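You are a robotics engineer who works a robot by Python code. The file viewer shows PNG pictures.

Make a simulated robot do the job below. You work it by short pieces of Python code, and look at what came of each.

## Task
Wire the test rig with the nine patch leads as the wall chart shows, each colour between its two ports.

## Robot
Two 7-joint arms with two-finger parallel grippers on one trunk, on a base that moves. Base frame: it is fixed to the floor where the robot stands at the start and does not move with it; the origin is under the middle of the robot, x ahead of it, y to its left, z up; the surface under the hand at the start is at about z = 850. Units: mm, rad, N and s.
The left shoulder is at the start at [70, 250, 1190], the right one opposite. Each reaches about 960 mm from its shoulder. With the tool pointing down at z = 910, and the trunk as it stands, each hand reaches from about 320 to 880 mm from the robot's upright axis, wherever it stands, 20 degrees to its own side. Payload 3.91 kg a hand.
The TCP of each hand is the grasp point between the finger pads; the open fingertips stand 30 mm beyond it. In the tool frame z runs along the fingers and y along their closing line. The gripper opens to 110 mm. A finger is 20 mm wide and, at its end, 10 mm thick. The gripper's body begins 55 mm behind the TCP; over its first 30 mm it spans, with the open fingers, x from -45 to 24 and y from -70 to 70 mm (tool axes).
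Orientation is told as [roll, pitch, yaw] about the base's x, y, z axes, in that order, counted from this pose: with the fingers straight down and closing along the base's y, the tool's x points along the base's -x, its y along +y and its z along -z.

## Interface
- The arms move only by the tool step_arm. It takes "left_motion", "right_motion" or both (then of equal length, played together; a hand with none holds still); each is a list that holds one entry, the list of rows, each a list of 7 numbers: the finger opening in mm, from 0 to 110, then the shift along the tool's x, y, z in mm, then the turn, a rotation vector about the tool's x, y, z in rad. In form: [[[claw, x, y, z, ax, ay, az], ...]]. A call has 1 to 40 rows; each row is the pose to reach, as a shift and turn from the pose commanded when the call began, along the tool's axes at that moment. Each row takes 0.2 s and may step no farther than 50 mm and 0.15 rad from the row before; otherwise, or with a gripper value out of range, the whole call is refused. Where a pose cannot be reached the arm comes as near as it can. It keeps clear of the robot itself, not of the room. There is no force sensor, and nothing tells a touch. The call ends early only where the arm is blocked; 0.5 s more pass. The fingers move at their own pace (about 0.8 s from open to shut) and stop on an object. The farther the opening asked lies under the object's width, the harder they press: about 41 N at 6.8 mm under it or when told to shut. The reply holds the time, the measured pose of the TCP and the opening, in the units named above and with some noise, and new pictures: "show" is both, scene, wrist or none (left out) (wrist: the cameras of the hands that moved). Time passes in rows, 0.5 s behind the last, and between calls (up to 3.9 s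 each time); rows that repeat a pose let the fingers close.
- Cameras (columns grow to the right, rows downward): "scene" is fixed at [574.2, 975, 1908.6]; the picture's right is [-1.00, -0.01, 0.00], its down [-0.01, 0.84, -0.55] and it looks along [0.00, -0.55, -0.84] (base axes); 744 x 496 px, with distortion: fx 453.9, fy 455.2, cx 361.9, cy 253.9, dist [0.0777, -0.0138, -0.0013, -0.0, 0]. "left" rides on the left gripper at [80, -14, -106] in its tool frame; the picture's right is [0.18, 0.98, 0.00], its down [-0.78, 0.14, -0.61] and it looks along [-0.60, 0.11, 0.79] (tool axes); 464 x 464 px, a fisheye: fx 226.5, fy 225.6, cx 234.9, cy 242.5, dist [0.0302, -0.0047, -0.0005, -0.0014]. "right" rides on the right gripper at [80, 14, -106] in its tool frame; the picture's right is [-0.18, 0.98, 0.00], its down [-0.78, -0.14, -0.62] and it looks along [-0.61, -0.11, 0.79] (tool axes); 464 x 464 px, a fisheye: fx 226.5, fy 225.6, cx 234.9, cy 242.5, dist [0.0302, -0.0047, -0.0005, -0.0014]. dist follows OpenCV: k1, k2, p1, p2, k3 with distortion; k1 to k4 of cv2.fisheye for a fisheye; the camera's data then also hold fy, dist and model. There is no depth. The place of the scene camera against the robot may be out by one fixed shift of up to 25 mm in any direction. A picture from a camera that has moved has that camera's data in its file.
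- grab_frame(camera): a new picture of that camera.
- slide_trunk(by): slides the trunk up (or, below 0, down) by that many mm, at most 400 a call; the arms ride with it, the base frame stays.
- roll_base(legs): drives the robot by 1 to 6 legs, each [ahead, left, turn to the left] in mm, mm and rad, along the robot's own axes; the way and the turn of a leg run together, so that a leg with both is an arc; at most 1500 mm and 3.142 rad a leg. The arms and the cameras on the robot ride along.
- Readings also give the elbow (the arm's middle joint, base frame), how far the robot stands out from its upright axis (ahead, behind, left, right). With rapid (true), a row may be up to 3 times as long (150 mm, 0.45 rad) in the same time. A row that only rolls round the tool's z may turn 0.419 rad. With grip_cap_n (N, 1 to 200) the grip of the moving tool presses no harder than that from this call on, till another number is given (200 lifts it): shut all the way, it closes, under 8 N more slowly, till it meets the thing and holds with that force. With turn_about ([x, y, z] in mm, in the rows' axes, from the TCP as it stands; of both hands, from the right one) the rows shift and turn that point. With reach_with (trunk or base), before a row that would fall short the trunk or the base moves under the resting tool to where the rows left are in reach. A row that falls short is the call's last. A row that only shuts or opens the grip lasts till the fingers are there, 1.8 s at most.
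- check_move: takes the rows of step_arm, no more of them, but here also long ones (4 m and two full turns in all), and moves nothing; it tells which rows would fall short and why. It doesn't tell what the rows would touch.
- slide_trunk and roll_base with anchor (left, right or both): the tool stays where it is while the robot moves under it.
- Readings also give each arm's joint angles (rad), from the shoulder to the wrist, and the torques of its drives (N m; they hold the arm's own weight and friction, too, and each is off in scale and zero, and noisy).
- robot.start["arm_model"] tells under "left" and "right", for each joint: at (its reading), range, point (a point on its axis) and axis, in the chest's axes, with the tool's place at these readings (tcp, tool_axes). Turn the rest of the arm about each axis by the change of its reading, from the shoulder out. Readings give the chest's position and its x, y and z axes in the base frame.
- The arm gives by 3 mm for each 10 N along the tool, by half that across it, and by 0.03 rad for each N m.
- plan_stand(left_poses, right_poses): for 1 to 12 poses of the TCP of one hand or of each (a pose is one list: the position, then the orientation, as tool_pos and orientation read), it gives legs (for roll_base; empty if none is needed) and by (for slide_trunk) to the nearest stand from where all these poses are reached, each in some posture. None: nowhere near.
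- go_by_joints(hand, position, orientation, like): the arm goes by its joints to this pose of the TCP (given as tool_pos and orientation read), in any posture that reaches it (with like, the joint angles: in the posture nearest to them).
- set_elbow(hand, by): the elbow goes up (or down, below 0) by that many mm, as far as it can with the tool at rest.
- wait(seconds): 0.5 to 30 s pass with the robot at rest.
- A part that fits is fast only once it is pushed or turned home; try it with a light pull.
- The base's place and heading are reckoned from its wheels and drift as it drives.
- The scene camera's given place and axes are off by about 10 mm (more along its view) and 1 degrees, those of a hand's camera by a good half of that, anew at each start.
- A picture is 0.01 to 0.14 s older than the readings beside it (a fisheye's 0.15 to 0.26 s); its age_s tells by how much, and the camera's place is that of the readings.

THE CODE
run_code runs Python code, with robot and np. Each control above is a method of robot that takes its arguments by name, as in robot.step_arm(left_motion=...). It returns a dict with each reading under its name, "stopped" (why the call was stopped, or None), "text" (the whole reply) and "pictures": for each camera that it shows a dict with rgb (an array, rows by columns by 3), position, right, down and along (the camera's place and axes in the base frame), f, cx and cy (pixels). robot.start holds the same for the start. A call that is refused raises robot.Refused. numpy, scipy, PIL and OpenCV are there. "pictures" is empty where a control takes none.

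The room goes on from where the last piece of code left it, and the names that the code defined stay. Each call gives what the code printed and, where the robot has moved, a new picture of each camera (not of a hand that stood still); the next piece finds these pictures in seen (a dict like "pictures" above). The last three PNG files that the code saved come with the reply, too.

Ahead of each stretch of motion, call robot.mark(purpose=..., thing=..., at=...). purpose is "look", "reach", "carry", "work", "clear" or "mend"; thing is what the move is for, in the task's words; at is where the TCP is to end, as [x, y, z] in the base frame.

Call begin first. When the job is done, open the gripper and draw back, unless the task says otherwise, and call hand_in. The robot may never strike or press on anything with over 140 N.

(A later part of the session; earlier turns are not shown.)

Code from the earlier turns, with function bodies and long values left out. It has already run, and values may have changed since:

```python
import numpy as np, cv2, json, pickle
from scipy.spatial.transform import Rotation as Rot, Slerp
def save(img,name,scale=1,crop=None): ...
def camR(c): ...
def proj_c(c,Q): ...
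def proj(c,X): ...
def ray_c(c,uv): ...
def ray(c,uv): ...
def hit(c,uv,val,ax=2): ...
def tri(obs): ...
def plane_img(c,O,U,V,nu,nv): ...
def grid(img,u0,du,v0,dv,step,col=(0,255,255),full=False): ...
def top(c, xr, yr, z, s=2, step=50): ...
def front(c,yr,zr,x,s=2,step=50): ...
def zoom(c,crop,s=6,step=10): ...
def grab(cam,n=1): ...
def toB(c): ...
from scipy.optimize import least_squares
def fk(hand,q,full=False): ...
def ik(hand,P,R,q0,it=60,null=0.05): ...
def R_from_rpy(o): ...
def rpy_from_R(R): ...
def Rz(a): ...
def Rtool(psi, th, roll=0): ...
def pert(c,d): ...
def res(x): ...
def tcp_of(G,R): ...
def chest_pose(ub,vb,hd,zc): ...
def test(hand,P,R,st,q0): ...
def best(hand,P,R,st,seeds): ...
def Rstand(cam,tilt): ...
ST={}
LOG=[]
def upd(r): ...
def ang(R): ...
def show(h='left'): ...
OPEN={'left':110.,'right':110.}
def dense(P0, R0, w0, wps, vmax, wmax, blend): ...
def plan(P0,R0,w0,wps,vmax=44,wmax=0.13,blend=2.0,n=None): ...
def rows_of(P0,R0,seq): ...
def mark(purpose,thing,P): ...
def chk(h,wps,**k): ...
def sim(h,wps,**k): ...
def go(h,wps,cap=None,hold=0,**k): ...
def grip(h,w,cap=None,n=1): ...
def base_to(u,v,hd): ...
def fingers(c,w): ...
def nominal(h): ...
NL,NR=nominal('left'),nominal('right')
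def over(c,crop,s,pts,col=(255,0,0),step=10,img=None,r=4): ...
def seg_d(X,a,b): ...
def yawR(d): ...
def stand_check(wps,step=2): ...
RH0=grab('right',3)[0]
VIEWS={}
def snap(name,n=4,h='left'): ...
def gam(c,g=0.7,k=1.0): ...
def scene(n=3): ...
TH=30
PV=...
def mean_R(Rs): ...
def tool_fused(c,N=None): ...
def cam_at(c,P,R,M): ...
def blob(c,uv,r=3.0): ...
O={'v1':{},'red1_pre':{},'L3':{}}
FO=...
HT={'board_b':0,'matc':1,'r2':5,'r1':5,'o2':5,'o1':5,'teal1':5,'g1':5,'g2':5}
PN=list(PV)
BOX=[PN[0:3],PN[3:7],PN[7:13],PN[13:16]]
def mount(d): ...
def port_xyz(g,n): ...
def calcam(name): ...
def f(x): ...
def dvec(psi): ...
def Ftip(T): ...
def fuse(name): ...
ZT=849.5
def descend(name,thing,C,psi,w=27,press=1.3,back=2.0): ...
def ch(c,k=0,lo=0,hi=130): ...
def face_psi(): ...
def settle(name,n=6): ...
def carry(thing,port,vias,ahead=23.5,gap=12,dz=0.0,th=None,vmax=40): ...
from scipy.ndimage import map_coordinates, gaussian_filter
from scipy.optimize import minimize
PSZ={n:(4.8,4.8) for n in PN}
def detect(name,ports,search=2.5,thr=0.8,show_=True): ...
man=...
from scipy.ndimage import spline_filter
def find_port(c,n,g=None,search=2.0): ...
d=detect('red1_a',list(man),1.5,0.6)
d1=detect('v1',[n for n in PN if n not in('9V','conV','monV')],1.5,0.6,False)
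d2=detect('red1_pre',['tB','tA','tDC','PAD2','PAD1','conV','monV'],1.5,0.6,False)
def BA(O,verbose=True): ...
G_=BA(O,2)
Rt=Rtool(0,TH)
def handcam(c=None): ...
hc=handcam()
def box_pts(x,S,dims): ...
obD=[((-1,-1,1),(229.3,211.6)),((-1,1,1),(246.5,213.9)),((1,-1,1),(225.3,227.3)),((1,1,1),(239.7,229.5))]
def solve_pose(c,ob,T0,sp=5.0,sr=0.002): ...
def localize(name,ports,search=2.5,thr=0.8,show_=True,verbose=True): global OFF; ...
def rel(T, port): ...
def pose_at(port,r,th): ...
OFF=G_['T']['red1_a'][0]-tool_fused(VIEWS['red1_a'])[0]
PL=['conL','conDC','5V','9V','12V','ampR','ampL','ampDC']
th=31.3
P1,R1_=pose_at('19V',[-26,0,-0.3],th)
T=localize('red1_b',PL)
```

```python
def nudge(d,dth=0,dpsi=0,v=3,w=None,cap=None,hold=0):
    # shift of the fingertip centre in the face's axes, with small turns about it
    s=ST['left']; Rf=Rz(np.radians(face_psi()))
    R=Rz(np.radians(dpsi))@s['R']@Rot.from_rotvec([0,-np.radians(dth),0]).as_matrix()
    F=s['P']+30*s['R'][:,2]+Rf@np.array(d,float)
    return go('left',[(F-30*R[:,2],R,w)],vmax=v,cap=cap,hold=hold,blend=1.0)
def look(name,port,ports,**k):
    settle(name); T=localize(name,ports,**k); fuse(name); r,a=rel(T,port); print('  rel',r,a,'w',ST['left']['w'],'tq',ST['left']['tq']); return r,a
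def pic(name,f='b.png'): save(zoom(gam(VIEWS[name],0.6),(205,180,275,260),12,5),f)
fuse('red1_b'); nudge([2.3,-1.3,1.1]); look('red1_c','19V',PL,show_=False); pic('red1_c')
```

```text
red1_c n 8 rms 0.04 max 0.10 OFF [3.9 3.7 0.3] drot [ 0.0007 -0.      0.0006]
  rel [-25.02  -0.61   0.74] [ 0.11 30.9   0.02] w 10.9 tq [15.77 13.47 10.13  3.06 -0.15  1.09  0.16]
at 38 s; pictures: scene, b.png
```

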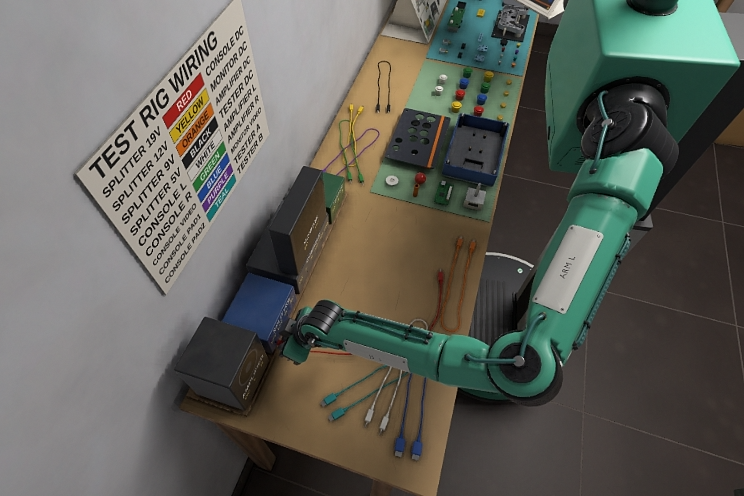

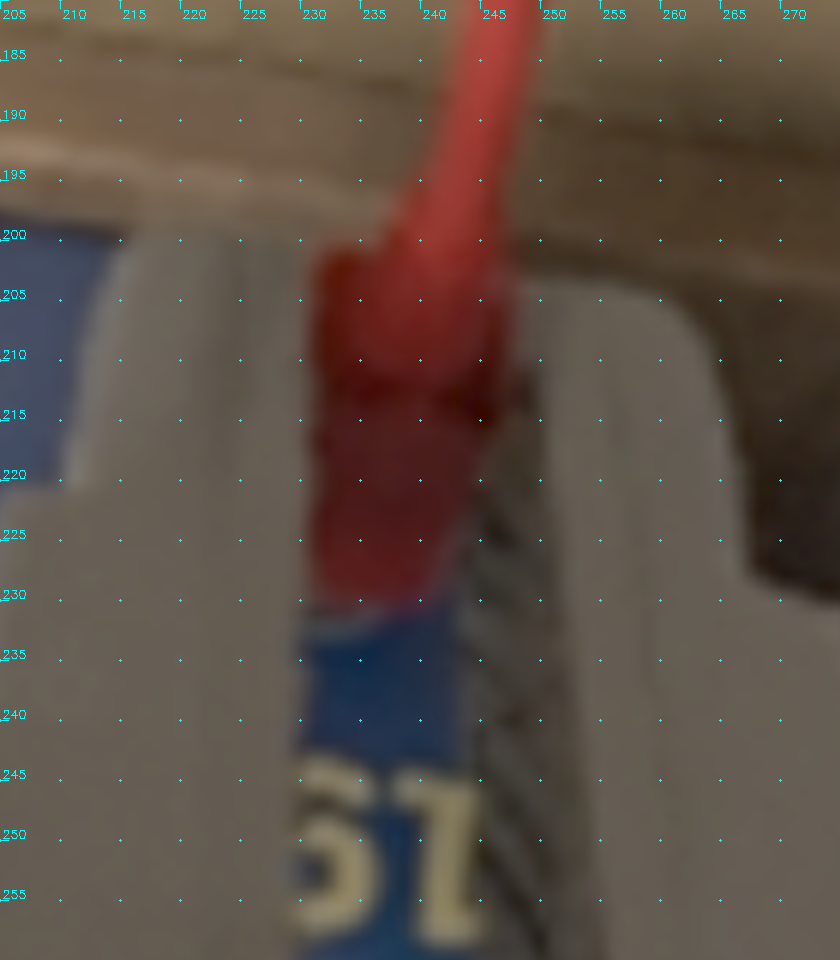

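```python
for i in range(3):
    look('red1_c%d'%i,'19V',PL,show_=False,verbose=False); print(ST['t'],ST['left']['q'],ST['chest'].round(1))
for l in LOG[-9:]: print(l['clock'],l['left_tool_pos'],l['left_orientation'],l['left_joint angles'],l['chest position'])
```

```text
rel [-25.02  -0.61   0.75] [ 0.11 30.91  0.02] w 10.9 tq [15.83 13.1  10.01  2.86 -0.12  1.    0.13]
38.4 [ 0.705  1.114 -1.086  1.435  1.141 -0.686  0.206] [ -10.5  156.4 1349.7]
  rel [-25.    -0.61   0.73] [ 0.11 30.91  0.01] w 10.9 tq [15.95 13.32 10.09  2.89 -0.12  1.04  0.19]
38.9 [ 0.705  1.114 -1.086  1.435  1.141 -0.686  0.206] [ -10.5  156.4 1349.7]
  rel [-25.01  -0.61   0.74] [ 0.11 30.91  0.01] w 10.9 tq [16.   13.61  9.95  2.93 -0.13  1.03  0.2 ]
39.4 [ 0.705  1.114 -1.086  1.435  1.141 -0.686  0.206] [ -10.5  156.4 1349.7]
34.6 [727.9, 578.2, 910.9] [0.003, -0.528, -0.286] [0.703, 1.126, -1.089, 1.435, 1.159, -0.689, 0.19] [35.6, 154.1, 1349.7]
35.1 [725.5, 580.6, 910.9] [0.002, -0.528, -0.282] [0.7, 1.129, -1.089, 1.438, 1.159, -0.688, 0.192] [35.5, 154.2, 1349.7]
36.1 [728.6, 574.5, 909.6] [0.002, -0.537, -0.28] [0.702, 1.115, -1.087, 1.433, 1.145, -0.684, 0.204] [35.3, 153.9, 1348.5]
36.6 [728.7, 574.4, 909.6] [0.002, -0.536, -0.281] [0.702, 1.115, -1.087, 1.435, 1.143, -0.686, 0.206] [35.4, 153.9, 1348.5]
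37.4 [730.8, 572.0, 911.7] [0.002, -0.539, -0.283] [0.705, 1.114, -1.086, 1.436, 1.141, -0.686, 0.208] [34.9, 152.6, 1349.7]
37.9 [730.8, 572.1, 911.6] [0.0, -0.539, -0.283] [0.705, 1.114, -1.086, 1.436, 1.141, -0.686, 0.206] [34.8, 152.8, 1349.7]
38.4 [730.8, 572.1, 911.6] [0.0, -0.539, -0.283] [0.705, 1.114, -1.086, 1.435, 1.141, -0.686, 0.206] [34.8, 152.8, 1349.7]
38.9 [730.8, 572.1, 911.6] [0.0, -0.539, -0.283] [0.705, 1.114, -1.086, 1.435, 1.141, -0.686, 0.206] [34.8, 152.8, 1349.7]
39.4 [730.8, 572.1, 911.6] [0.0, -0.539, -0.283] [0.705, 1.114, -1.086, 1.435, 1.141, -0.686, 0.206] [34.8, 152.8, 1349.7]
at 39 s; pictures: scene
```

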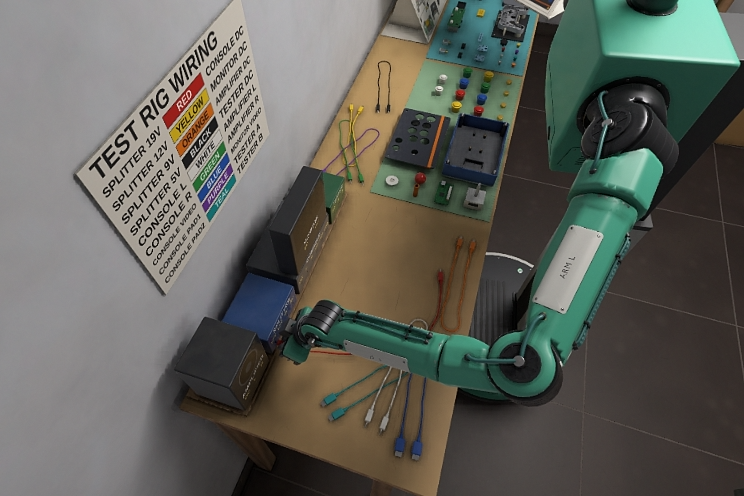

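```python
def steps(ds,w=None,cap=None,dth=None):
    # rows given one by one: shifts of the hand from where it is now, in the face's axes
    s=ST['left']; Rf=Rz(np.radians(face_psi())); ws=[OPEN['left']]*len(ds) if w is None else (w if np.ndim(w) else [w]*len(ds))
    seq=[(s['P']+Rf@np.array(d,float),s['R'],wi) for d,wi in zip(ds,ws)]
    kw=dict(left_motion=[rows_of(s['P'],s['R'],seq)])
    if cap is not None: kw['grip_cap_n']=cap
    r=upd(robot.step_arm(**kw)); OPEN['left']=ws[-1]; return r
mark('work','red lead into SPLITTER 19V',pose_at('19V',[-14,0,0],31)[0])
steps([[0.8,0.5,-0.6],[2,0.55,-0.7],[3.5,0.55,-0.7],[5,0.55,-0.7]]); look('red1_d','19V',PL,show_=False); pic('red1_d')
```

```text
red1_d n 8 rms 0.05 max 0.11 OFF [4.  4.  0.1] drot [0.0004 0.     0.0002]
  rel [-23.11  -0.55   0.77] [ 0.04 30.89 -0.07] w 10.9 tq [17.14 13.13 10.61  1.8  -0.5   1.52  0.27]
at 41 s; pictures: scene, b.png
```

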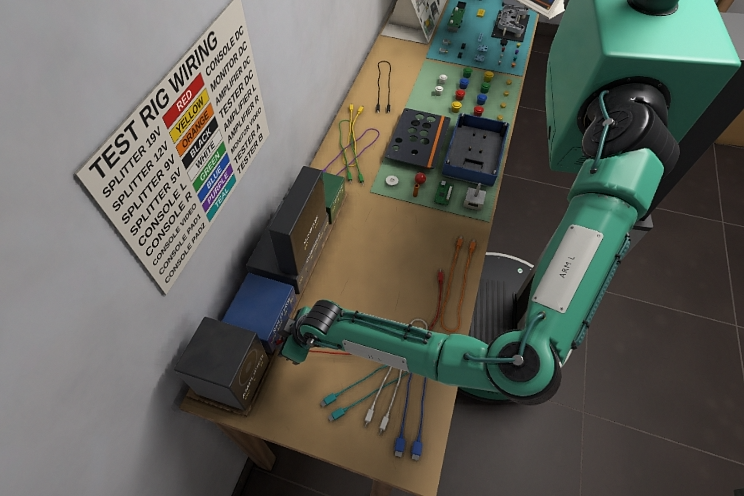

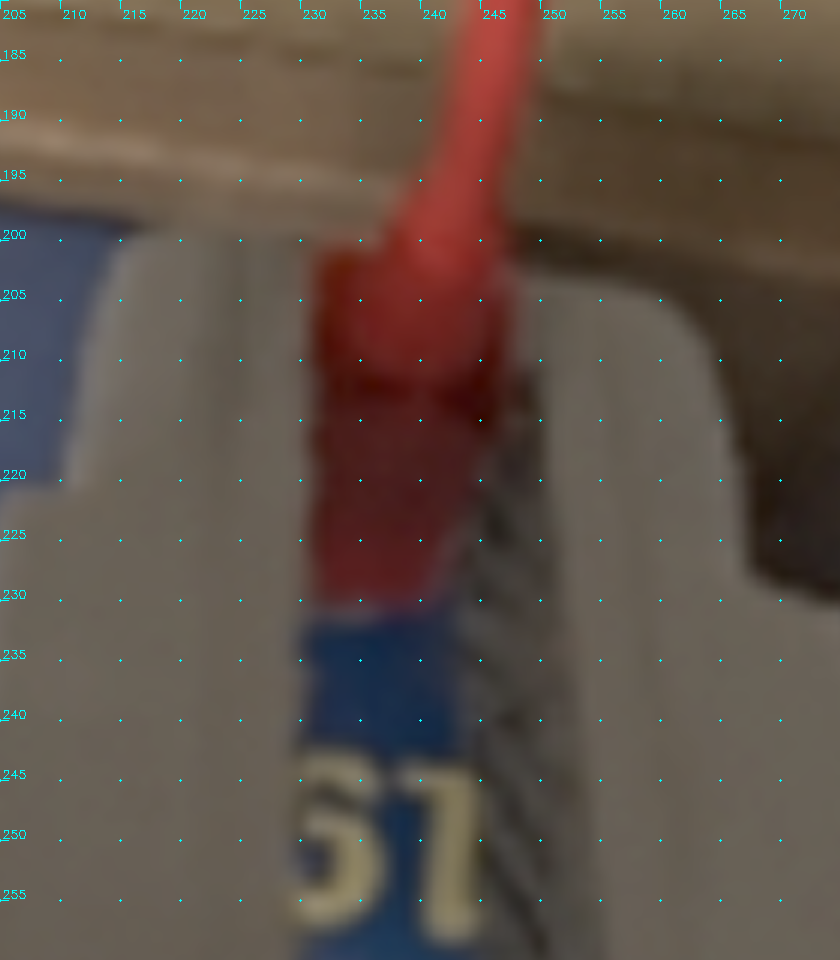

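```python
mark('work','red lead into SPLITTER 19V',pose_at('19V',[-14,0,-0.7],31)[0])
steps([[-1.2,0.2,-0.3],[-1.2,0.4,-0.8],[-1.0,0.5,-1.3],[0,0.5,-1.3]]); look('red1_e','19V',PL,show_=False); pic('red1_e')
```

```text
red1_e n 8 rms 0.04 max 0.11 OFF [4.2 4.1 0.1] drot [0.0005 0.     0.0002]
  rel [-22.42  -0.49   0.67] [-0.05 30.98 -0.06] w 10.9 tq [17.02 12.91 10.6   1.56 -0.55  1.56  0.25]
at 43 s; pictures: scene, b.png
```

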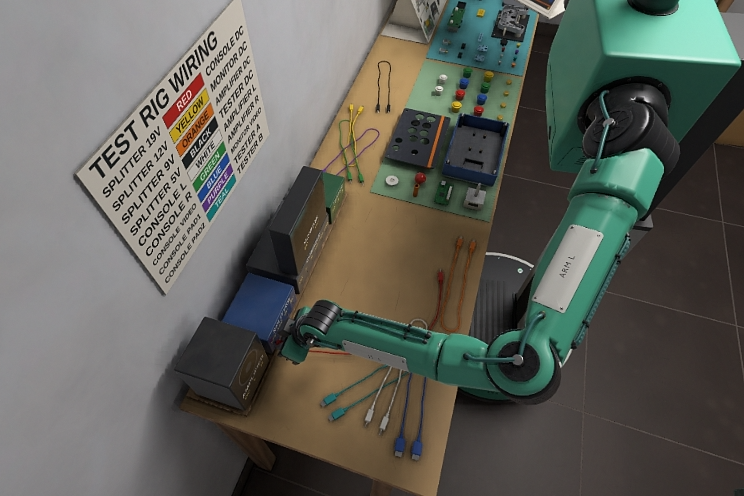

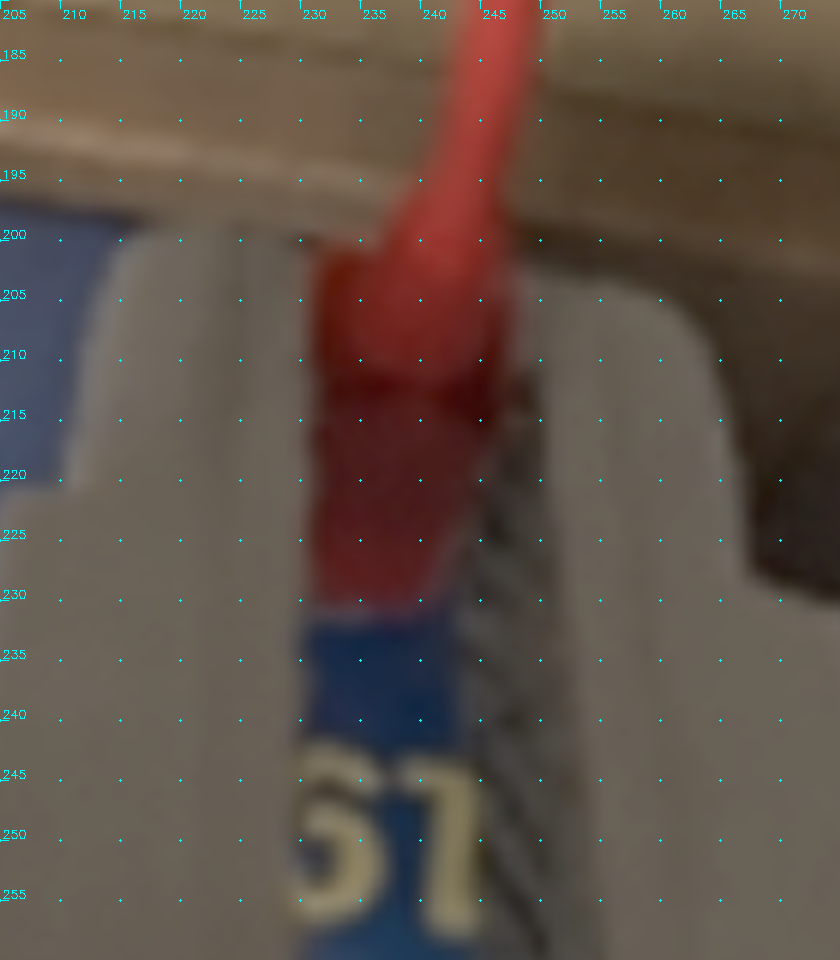

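```python
def wrench(dtq,q=None):
    q=ST['left']['q'] if q is None else q
    p,R,pts,axs=fk('left',q,True); F=p+30*R[:,2]+ST['cax'].T@dvec(ang(ST['left']['R'])[0])*15
    J=np.cross(axs,F-pts)/1000; W=np.array([.3,.3,.25,.2,.08,.08,.05])
    f=np.linalg.lstsq(J/W[:,None],dtq/W,rcond=None)[0]; return (ST['cax']@f).round(1),(J@f-dtq).round(2)
tq=[np.array(l['left_joint torques']) for l in LOG[-9:]]
for t in tq: print(t)
t0=np.mean(tq[1:5],0)
print(wrench(np.mean(tq[5:7],0)-t0),wrench(np.mean(tq[7:9],0)-t0))
cr=(222,194,254,238)
save(np.hstack([zoom(gam(VIEWS[n],0.5,1.2),cr,11,5) for n in('red1_a','red1_c','red1_d','red1_e')]),'a.png')
def prof(n,cols=(235,239)):
    im=VIEWS[n]['rgb'].astype(float); return (im[224:236,cols[0]:cols[1],0]-im[224:236,cols[0]:cols[1],2]).mean(1).round(0)
for n in('red1_a','red1_b','red1_c','red1_d','red1_e'): print(prof(n))
```

```text
[15.45 13.53 10.18  3.41 -0.02  1.24  0.17]
[15.77 13.47 10.13  3.06 -0.15  1.09  0.16]
[15.83 13.1  10.01  2.86 -0.12  1.    0.13]
[15.95 13.32 10.09  2.89 -0.12  1.04  0.19]
[16.   13.61  9.95  2.93 -0.13  1.03  0.2 ]
[17.33 12.9  10.45  1.35 -0.44  1.41  0.17]
[17.14 13.13 10.61  1.8  -0.5   1.52  0.27]
[17.06 12.46 10.54  1.13 -0.48  1.45  0.18]
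[17.02 12.91 10.6   1.56 -0.55  1.56  0.25]
(array([ 4.8,  2.3, -2.5]), array([-0.47,  0.16,  0.15,  0.1 , -0.03,  0.06, -0.02])) (array([ 5.9,  2.6, -3.5]), array([-0.37,  0.22,  0.01,  0.11, -0.03,  0.08, -0.01]))
[ 29.  31.  33.  35.  34.  29.  15.  -4. -18. -25. -25. -25.]
[ 32.  34.  36.  37.  36.  30.  17.  -2. -17. -23. -24. -26.]
[ 29.  32.  34.  35.  35.  32.  22.   6.  -8. -18. -22. -25.]
[ 28.  29.  32.  34.  34.  31.  19.   2. -12. -22. -25. -26.]
[ 28.  30.  33.  34.  35.  32.  22.   6. -10. -20. -23. -24.]
at 43 s; pictures: a.png
```

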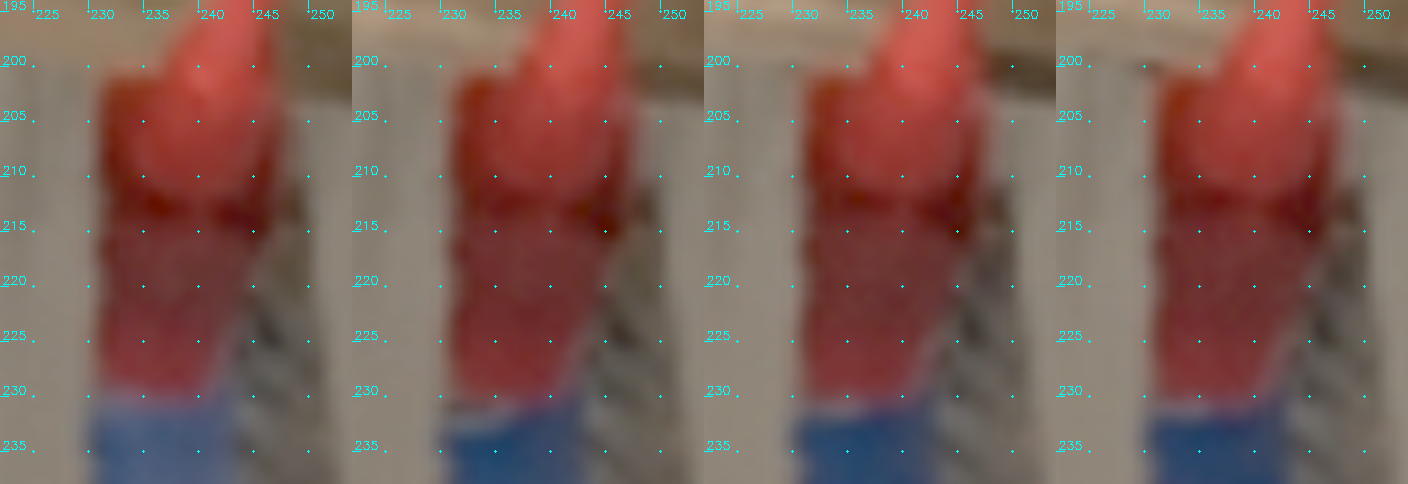

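```python
mark('work','red lead into SPLITTER 19V',pose_at('19V',[-14,0,0],31)[0])
steps([[1,0,0],[2,0,0],[3,0,0]]); look('red1_f','19V',PL,show_=False); pic('red1_f')
print(wrench(np.mean([l['left_joint torques'] for l in LOG[-2:]],0)-t0))
```

```text
red1_f n 8 rms 0.04 max 0.09 OFF [ 4.2  3.6 -0.7] drot [-0.0001  0.     -0.0019]
  rel [-18.64  -0.5    0.79] [-0.03 31.03 -0.07] w 10.9 tq [16.04 12.49  9.77  1.55 -0.42  1.23  0.18]
(array([ 4.9,  2.1, -4.2]), array([-0.51,  0.33,  0.  ,  0.09,  0.01,  0.12, -0.01]))
at 44 s; pictures: scene, left, b.png
```

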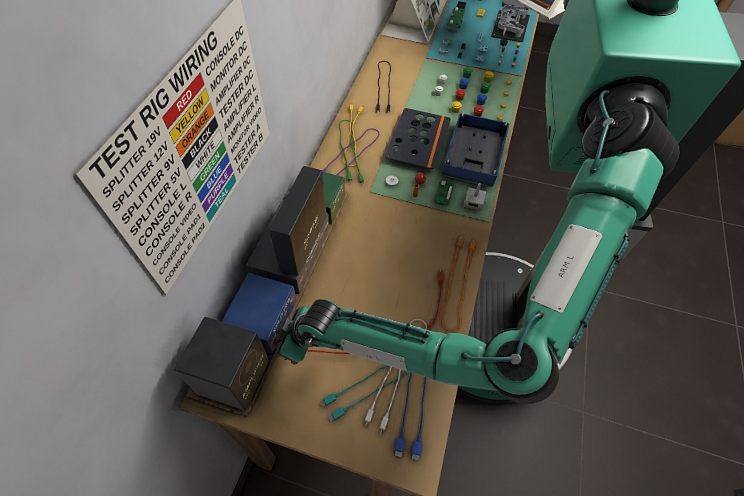

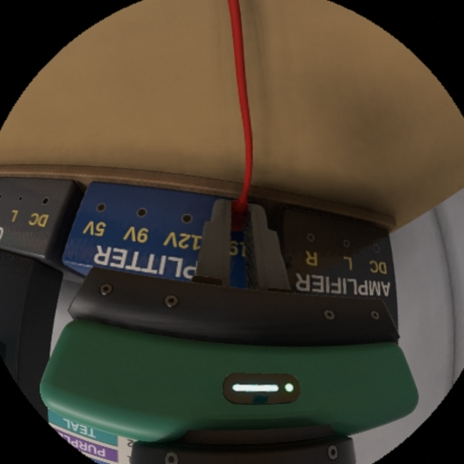

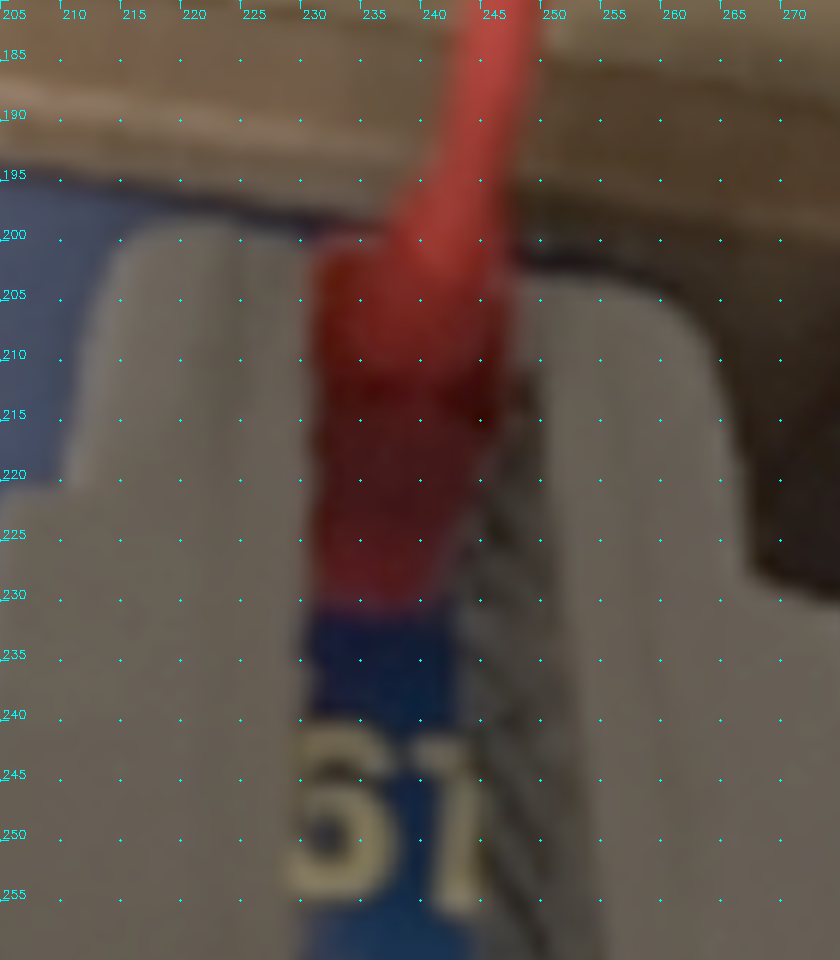

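```python
steps([[1.5,-0.4,0.6],[3.5,-0.7,1.0],[5.5,-0.7,1.0],[7.5,-0.7,1.0]]); look('red1_g','19V',PL,show_=False); pic('red1_g')
print(wrench(np.mean([l['left_joint torques'] for l in LOG[-2:]],0)-t0))
```

```text
red1_g n 8 rms 0.04 max 0.09 OFF [ 4.1  3.8 -0.8] drot [-0.0009 -0.     -0.0003]
  rel [-18.14  -0.46   1.21] [-0.07 29.92 -0.13] w 10.9 tq [22.65 10.38 14.29  1.71 -1.07  3.83  0.24]
(array([17.8,  4. , -3.5]), array([-0.45,  0.23,  0.12,  0.05,  0.02,  0.08, -0.  ]))
at 46 s; pictures: scene, b.png
```

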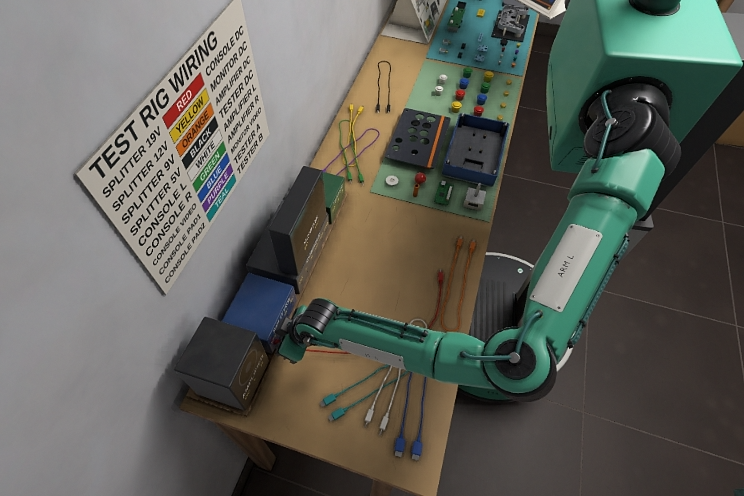

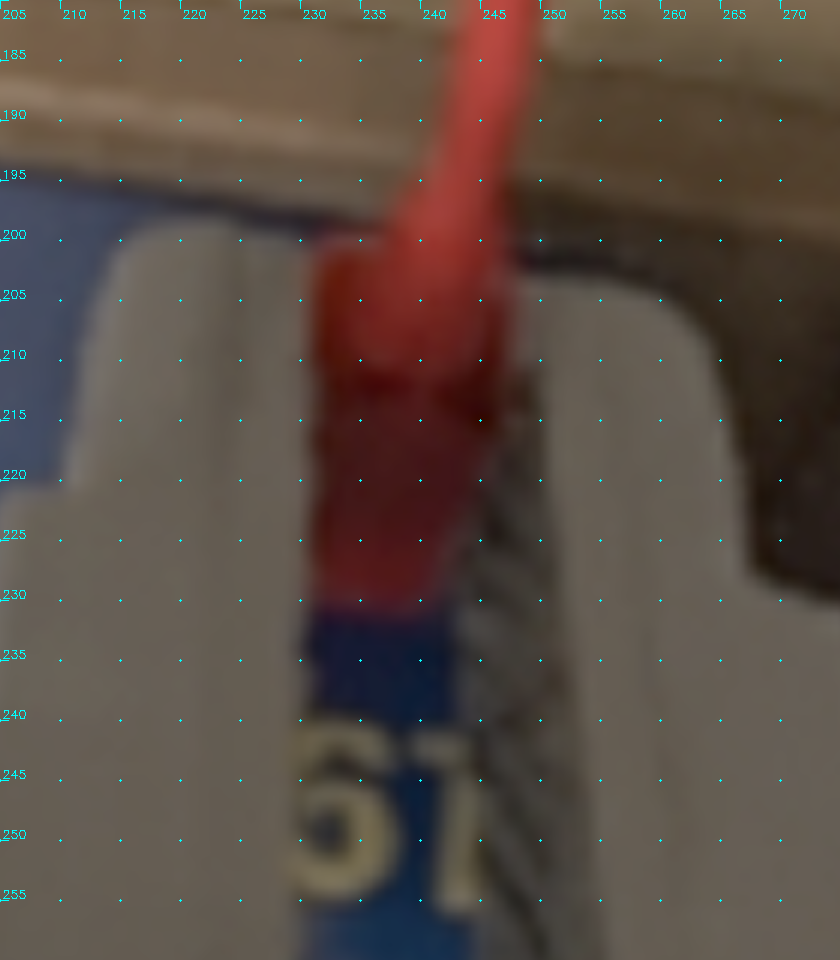

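```python
def force(t0,n=2): return wrench(np.mean([l['left_joint torques'] for l in LOG[-n:]],0)-t0)[0]
steps([[1.7,-0.1,0],[3.4,-0.2,0],[5,-0.3,0]]); look('red1_h','19V',PL,show_=False); print(force(t0))
cr=(222,194,254,245)
save(np.hstack([zoom(gam(VIEWS[n],0.5,1.2),cr,11,5) for n in('red1_a','red1_f','red1_g','red1_h')]),'a.png')
S=scene(4); save(zoom(gam(S,0.6),(255,305,325,375),14,10),'b.png')
```

```text
red1_h n 8 rms 0.05 max 0.08 OFF [ 4.6  3.9 -0.2] drot [-0.0002 -0.     -0.0001]
  rel [-18.05  -0.52   1.38] [ 0.05 29.4   0.  ] w 10.9 tq [26.54  6.29 16.46  2.62 -1.18  5.68  0.25]
[28.7  3.6 -5.5]
at 47 s; pictures: scene, a.png, b.png
```

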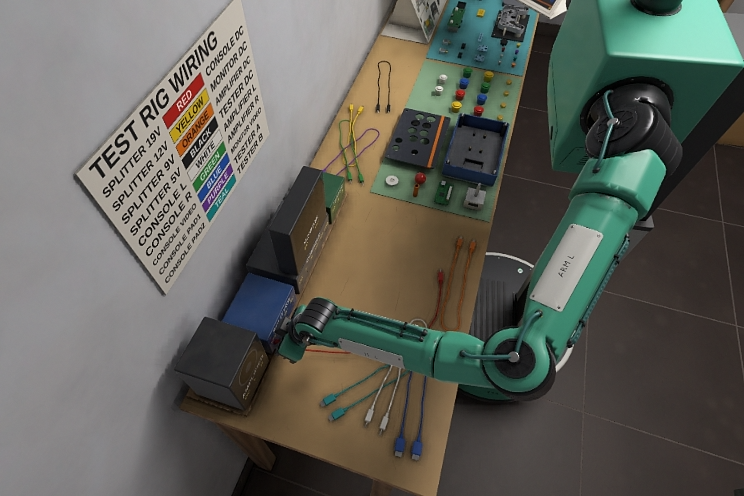

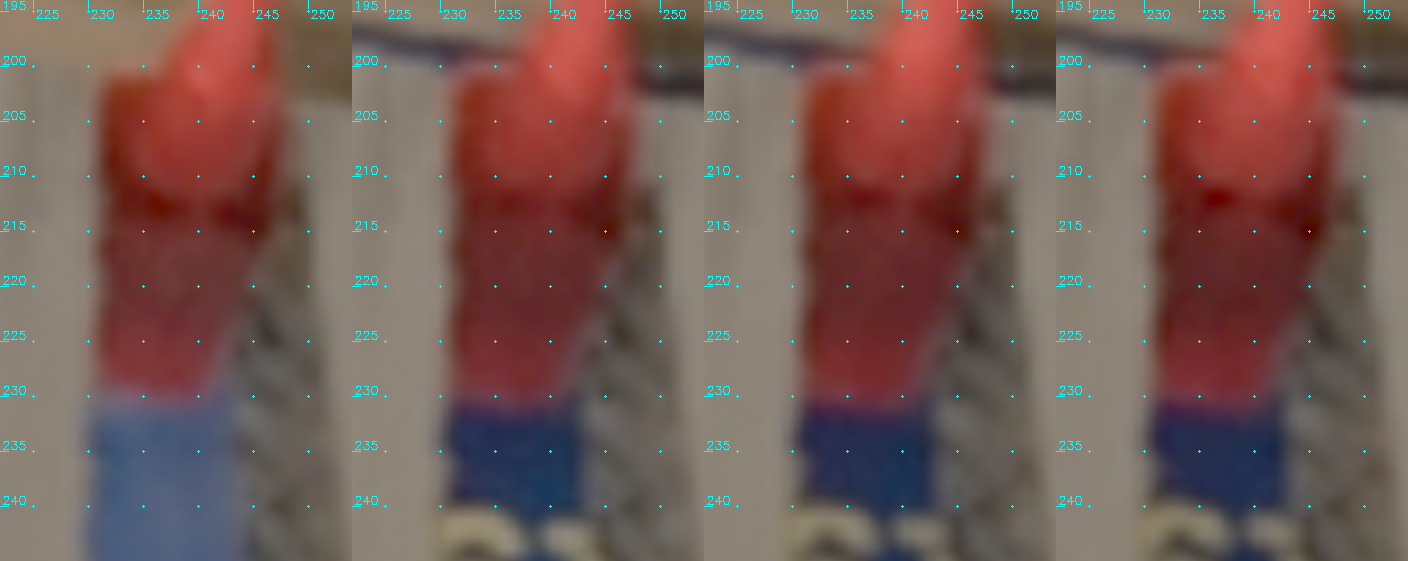

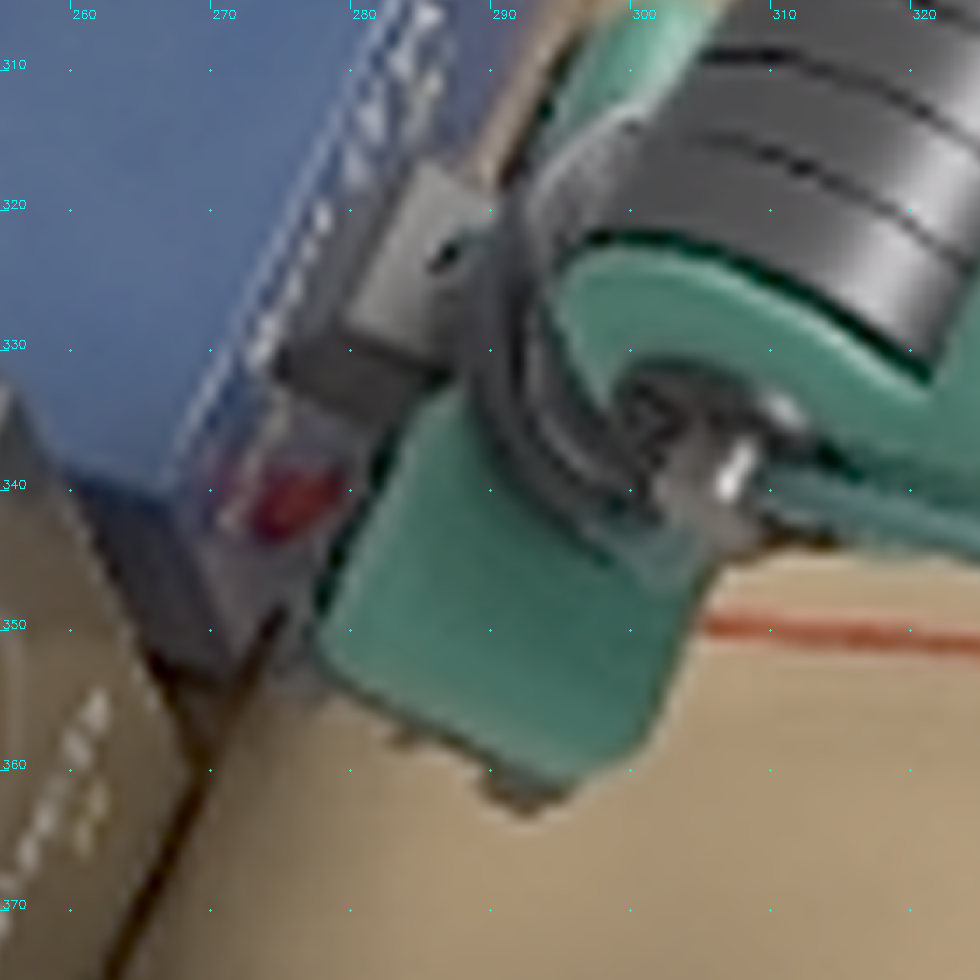

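```python
mark('work','light pull on the red lead in SPLITTER 19V',pose_at('19V',[-18,0,0.8],31)[0])
steps([[-4,0.2,0.1],[-9,0.3,0.2],[-13,0.3,0.3],[-15,0.3,0.3],[-16.5,0.3,0.3]]); look('red1_i','19V',PL,show_=False); print(force(t0))
save(np.hstack([zoom(gam(VIEWS[n],0.5,1.2),cr,11,5) for n in('red1_f','red1_h','red1_i')]),'a.png')
```

```text
red1_i n 8 rms 0.04 max 0.07 OFF [4.1 4.3 0.4] drot [-0.001  -0.     -0.0005]
  rel [-18.31  -0.57   0.7 ] [ 0.11 31.27 -0.02] w 10.9 tq [12.96 15.11  8.18  2.91 -0.05  0.13  0.22]
[-4.  -0.1 -0.6]
at 49 s; pictures: scene, right, a.png
```

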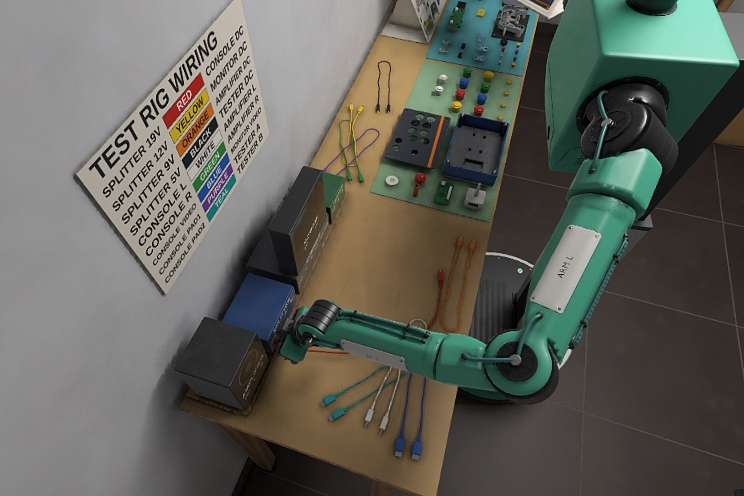

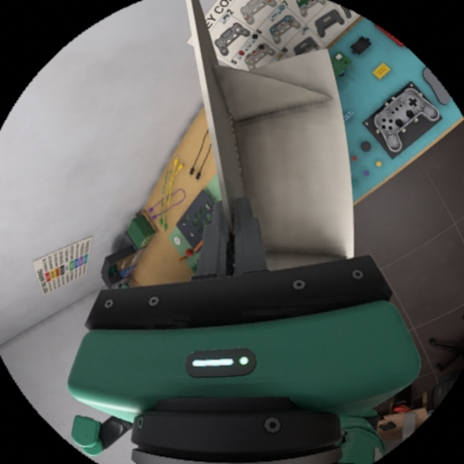

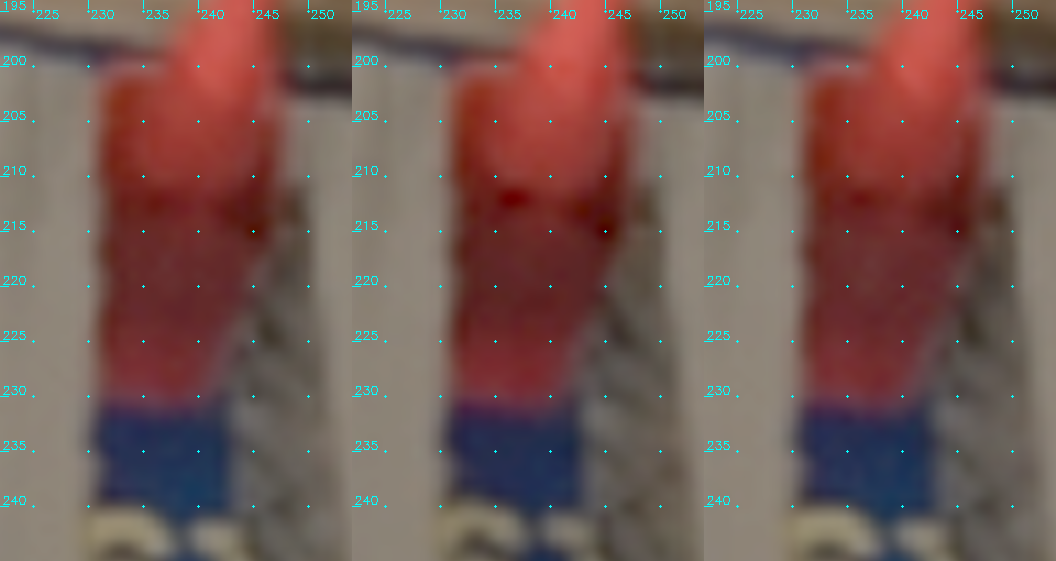

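```python
S=scene(4)
save(top(gam(S),(130,620),(200,960),856,2,50),'a.png')
def standslip():
    c=grab('right',3)[0]; a=RH0['rgb'][90:130,240:340].astype(np.float32).mean(2); b=c['rgb'][84:136,234:346].astype(np.float32).mean(2)
    m=cv2.matchTemplate(b,a,cv2.TM_CCOEFF_NORMED); y,x=np.unravel_index(m.argmax(),m.shape)
    f=lambda l,c_,r:(l-r)/(2*(l-2*c_+r))
    if 0<x<12 and 0<y<12: print('stand shift px',round(x-6+f(*m[y,x-1:x+2]),2),round(y-6+f(*m[y-1:y+2,x]),2),'ncc %.2f'%m.max(),'w',ST['right']['w'])
    else: print('stand moved!',x,y)
standslip()
```

```text
stand shift px 0.03 0.12 ncc 1.00 w 2.6
at 49 s; pictures: a.png
```

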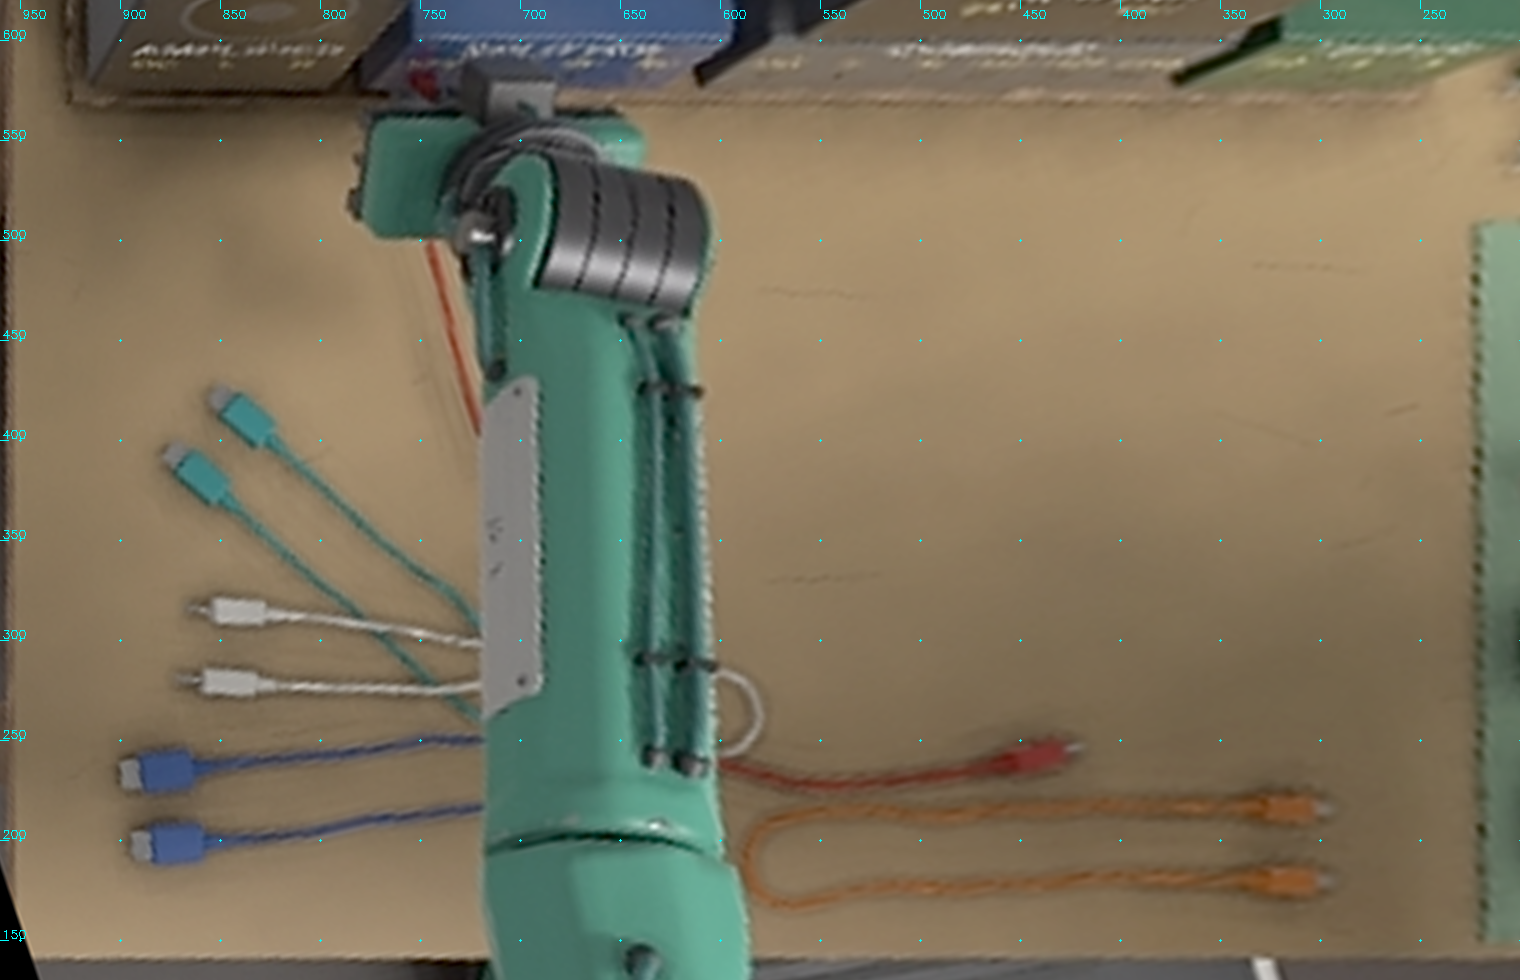

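```python
def run_seq(seq,cap=None):
    s=ST['left']; P0,R0=s['P'].copy(),s['R'].copy()
    while seq:
        part,seq=seq[:40],seq[40:]
        kw=dict(left_motion=[rows_of(P0,R0,part)])
        if cap is not None: kw['grip_cap_n']=cap
        r=upd(robot.step_arm(**kw)); OPEN['left']=part[-1][2]; P0,R0=part[-1][:2]
        if r.get('stopped'): break
    return r
def release(thing,wopen,unload=2.0):
    s=ST['left']; d=dvec(face_psi()); P=s['P']+unload*d
    mark('clear',thing,P)
    run_seq([(P,s['R'],OPEN['left']),(P,s['R'],wopen)])
def to_plug(name,thing,C,psi,vias=(),w=27,from_port=True,hover=40,th=None):
    th=TH if th is None else th
    s=ST['left']; Rg=Rtool(psi,th); F=np.array([C[0],C[1],ZT+5])-2*dvec(psi); wps=[]
    if from_port: wps+=[(s['P']-8*dvec(face_psi())+[0,0,32],s['R'],None,18)]
    wps+=[(tcp_of(f,Rtool(p,th)),Rtool(p,th),w) for f,p in vias]
    wps+=[(tcp_of(F+[0,0,hover+25],Rg),Rg,w),(tcp_of(F+[0,0,hover],Rg),Rg,w,18)]
    sim('left',wps); mark('reach',thing,tcp_of(F,Rg)); go('left',wps); show()
    c=settle(name+'_pre',4); fuse(name+'_pre')
    cc=calcam(name+'_pre'); save(zoom(gam(c,0.6),(190,110,300,230),10,10),'b.png'); return c
release('red lead in SPLITTER 19V',21); show()
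c=snap('red1_open',4); save(zoom(gam(c,0.6),(205,180,275,260),12,5),'a.png')
to_plug('red2','red lead, second plug',(244,441),-76,[([480,720,960],-12)]);
```

```text
left t 49.5 P [543.3 756.7 911.1] G [558.8 756.8 885.4] psi,th,roll [ 0.46 31.11  0.  ] w 20.7 q [ 0.71  1.1  -1.08  1.42  1.14 -0.69  0.19] el [  98.  782. 1204.] chest z 1348.0
sim rows 16 q end [ 0.37  1.34 -1.22  2.28  1.13 -0.68 -0.63] min margin 0.20 err 0.0
left t 53.8 P [241.6 458.7 918.8] G [245.3 444.3 892.7] psi,th,roll [-75.89  29.68   0.15] w 26.6 q [ 0.42  1.34 -1.28  2.28  1.1  -0.67 -0.6 ] el [   7.  804. 1251.] chest z 1350.0
at 54 s; pictures: scene, left, a.png, b.png
```

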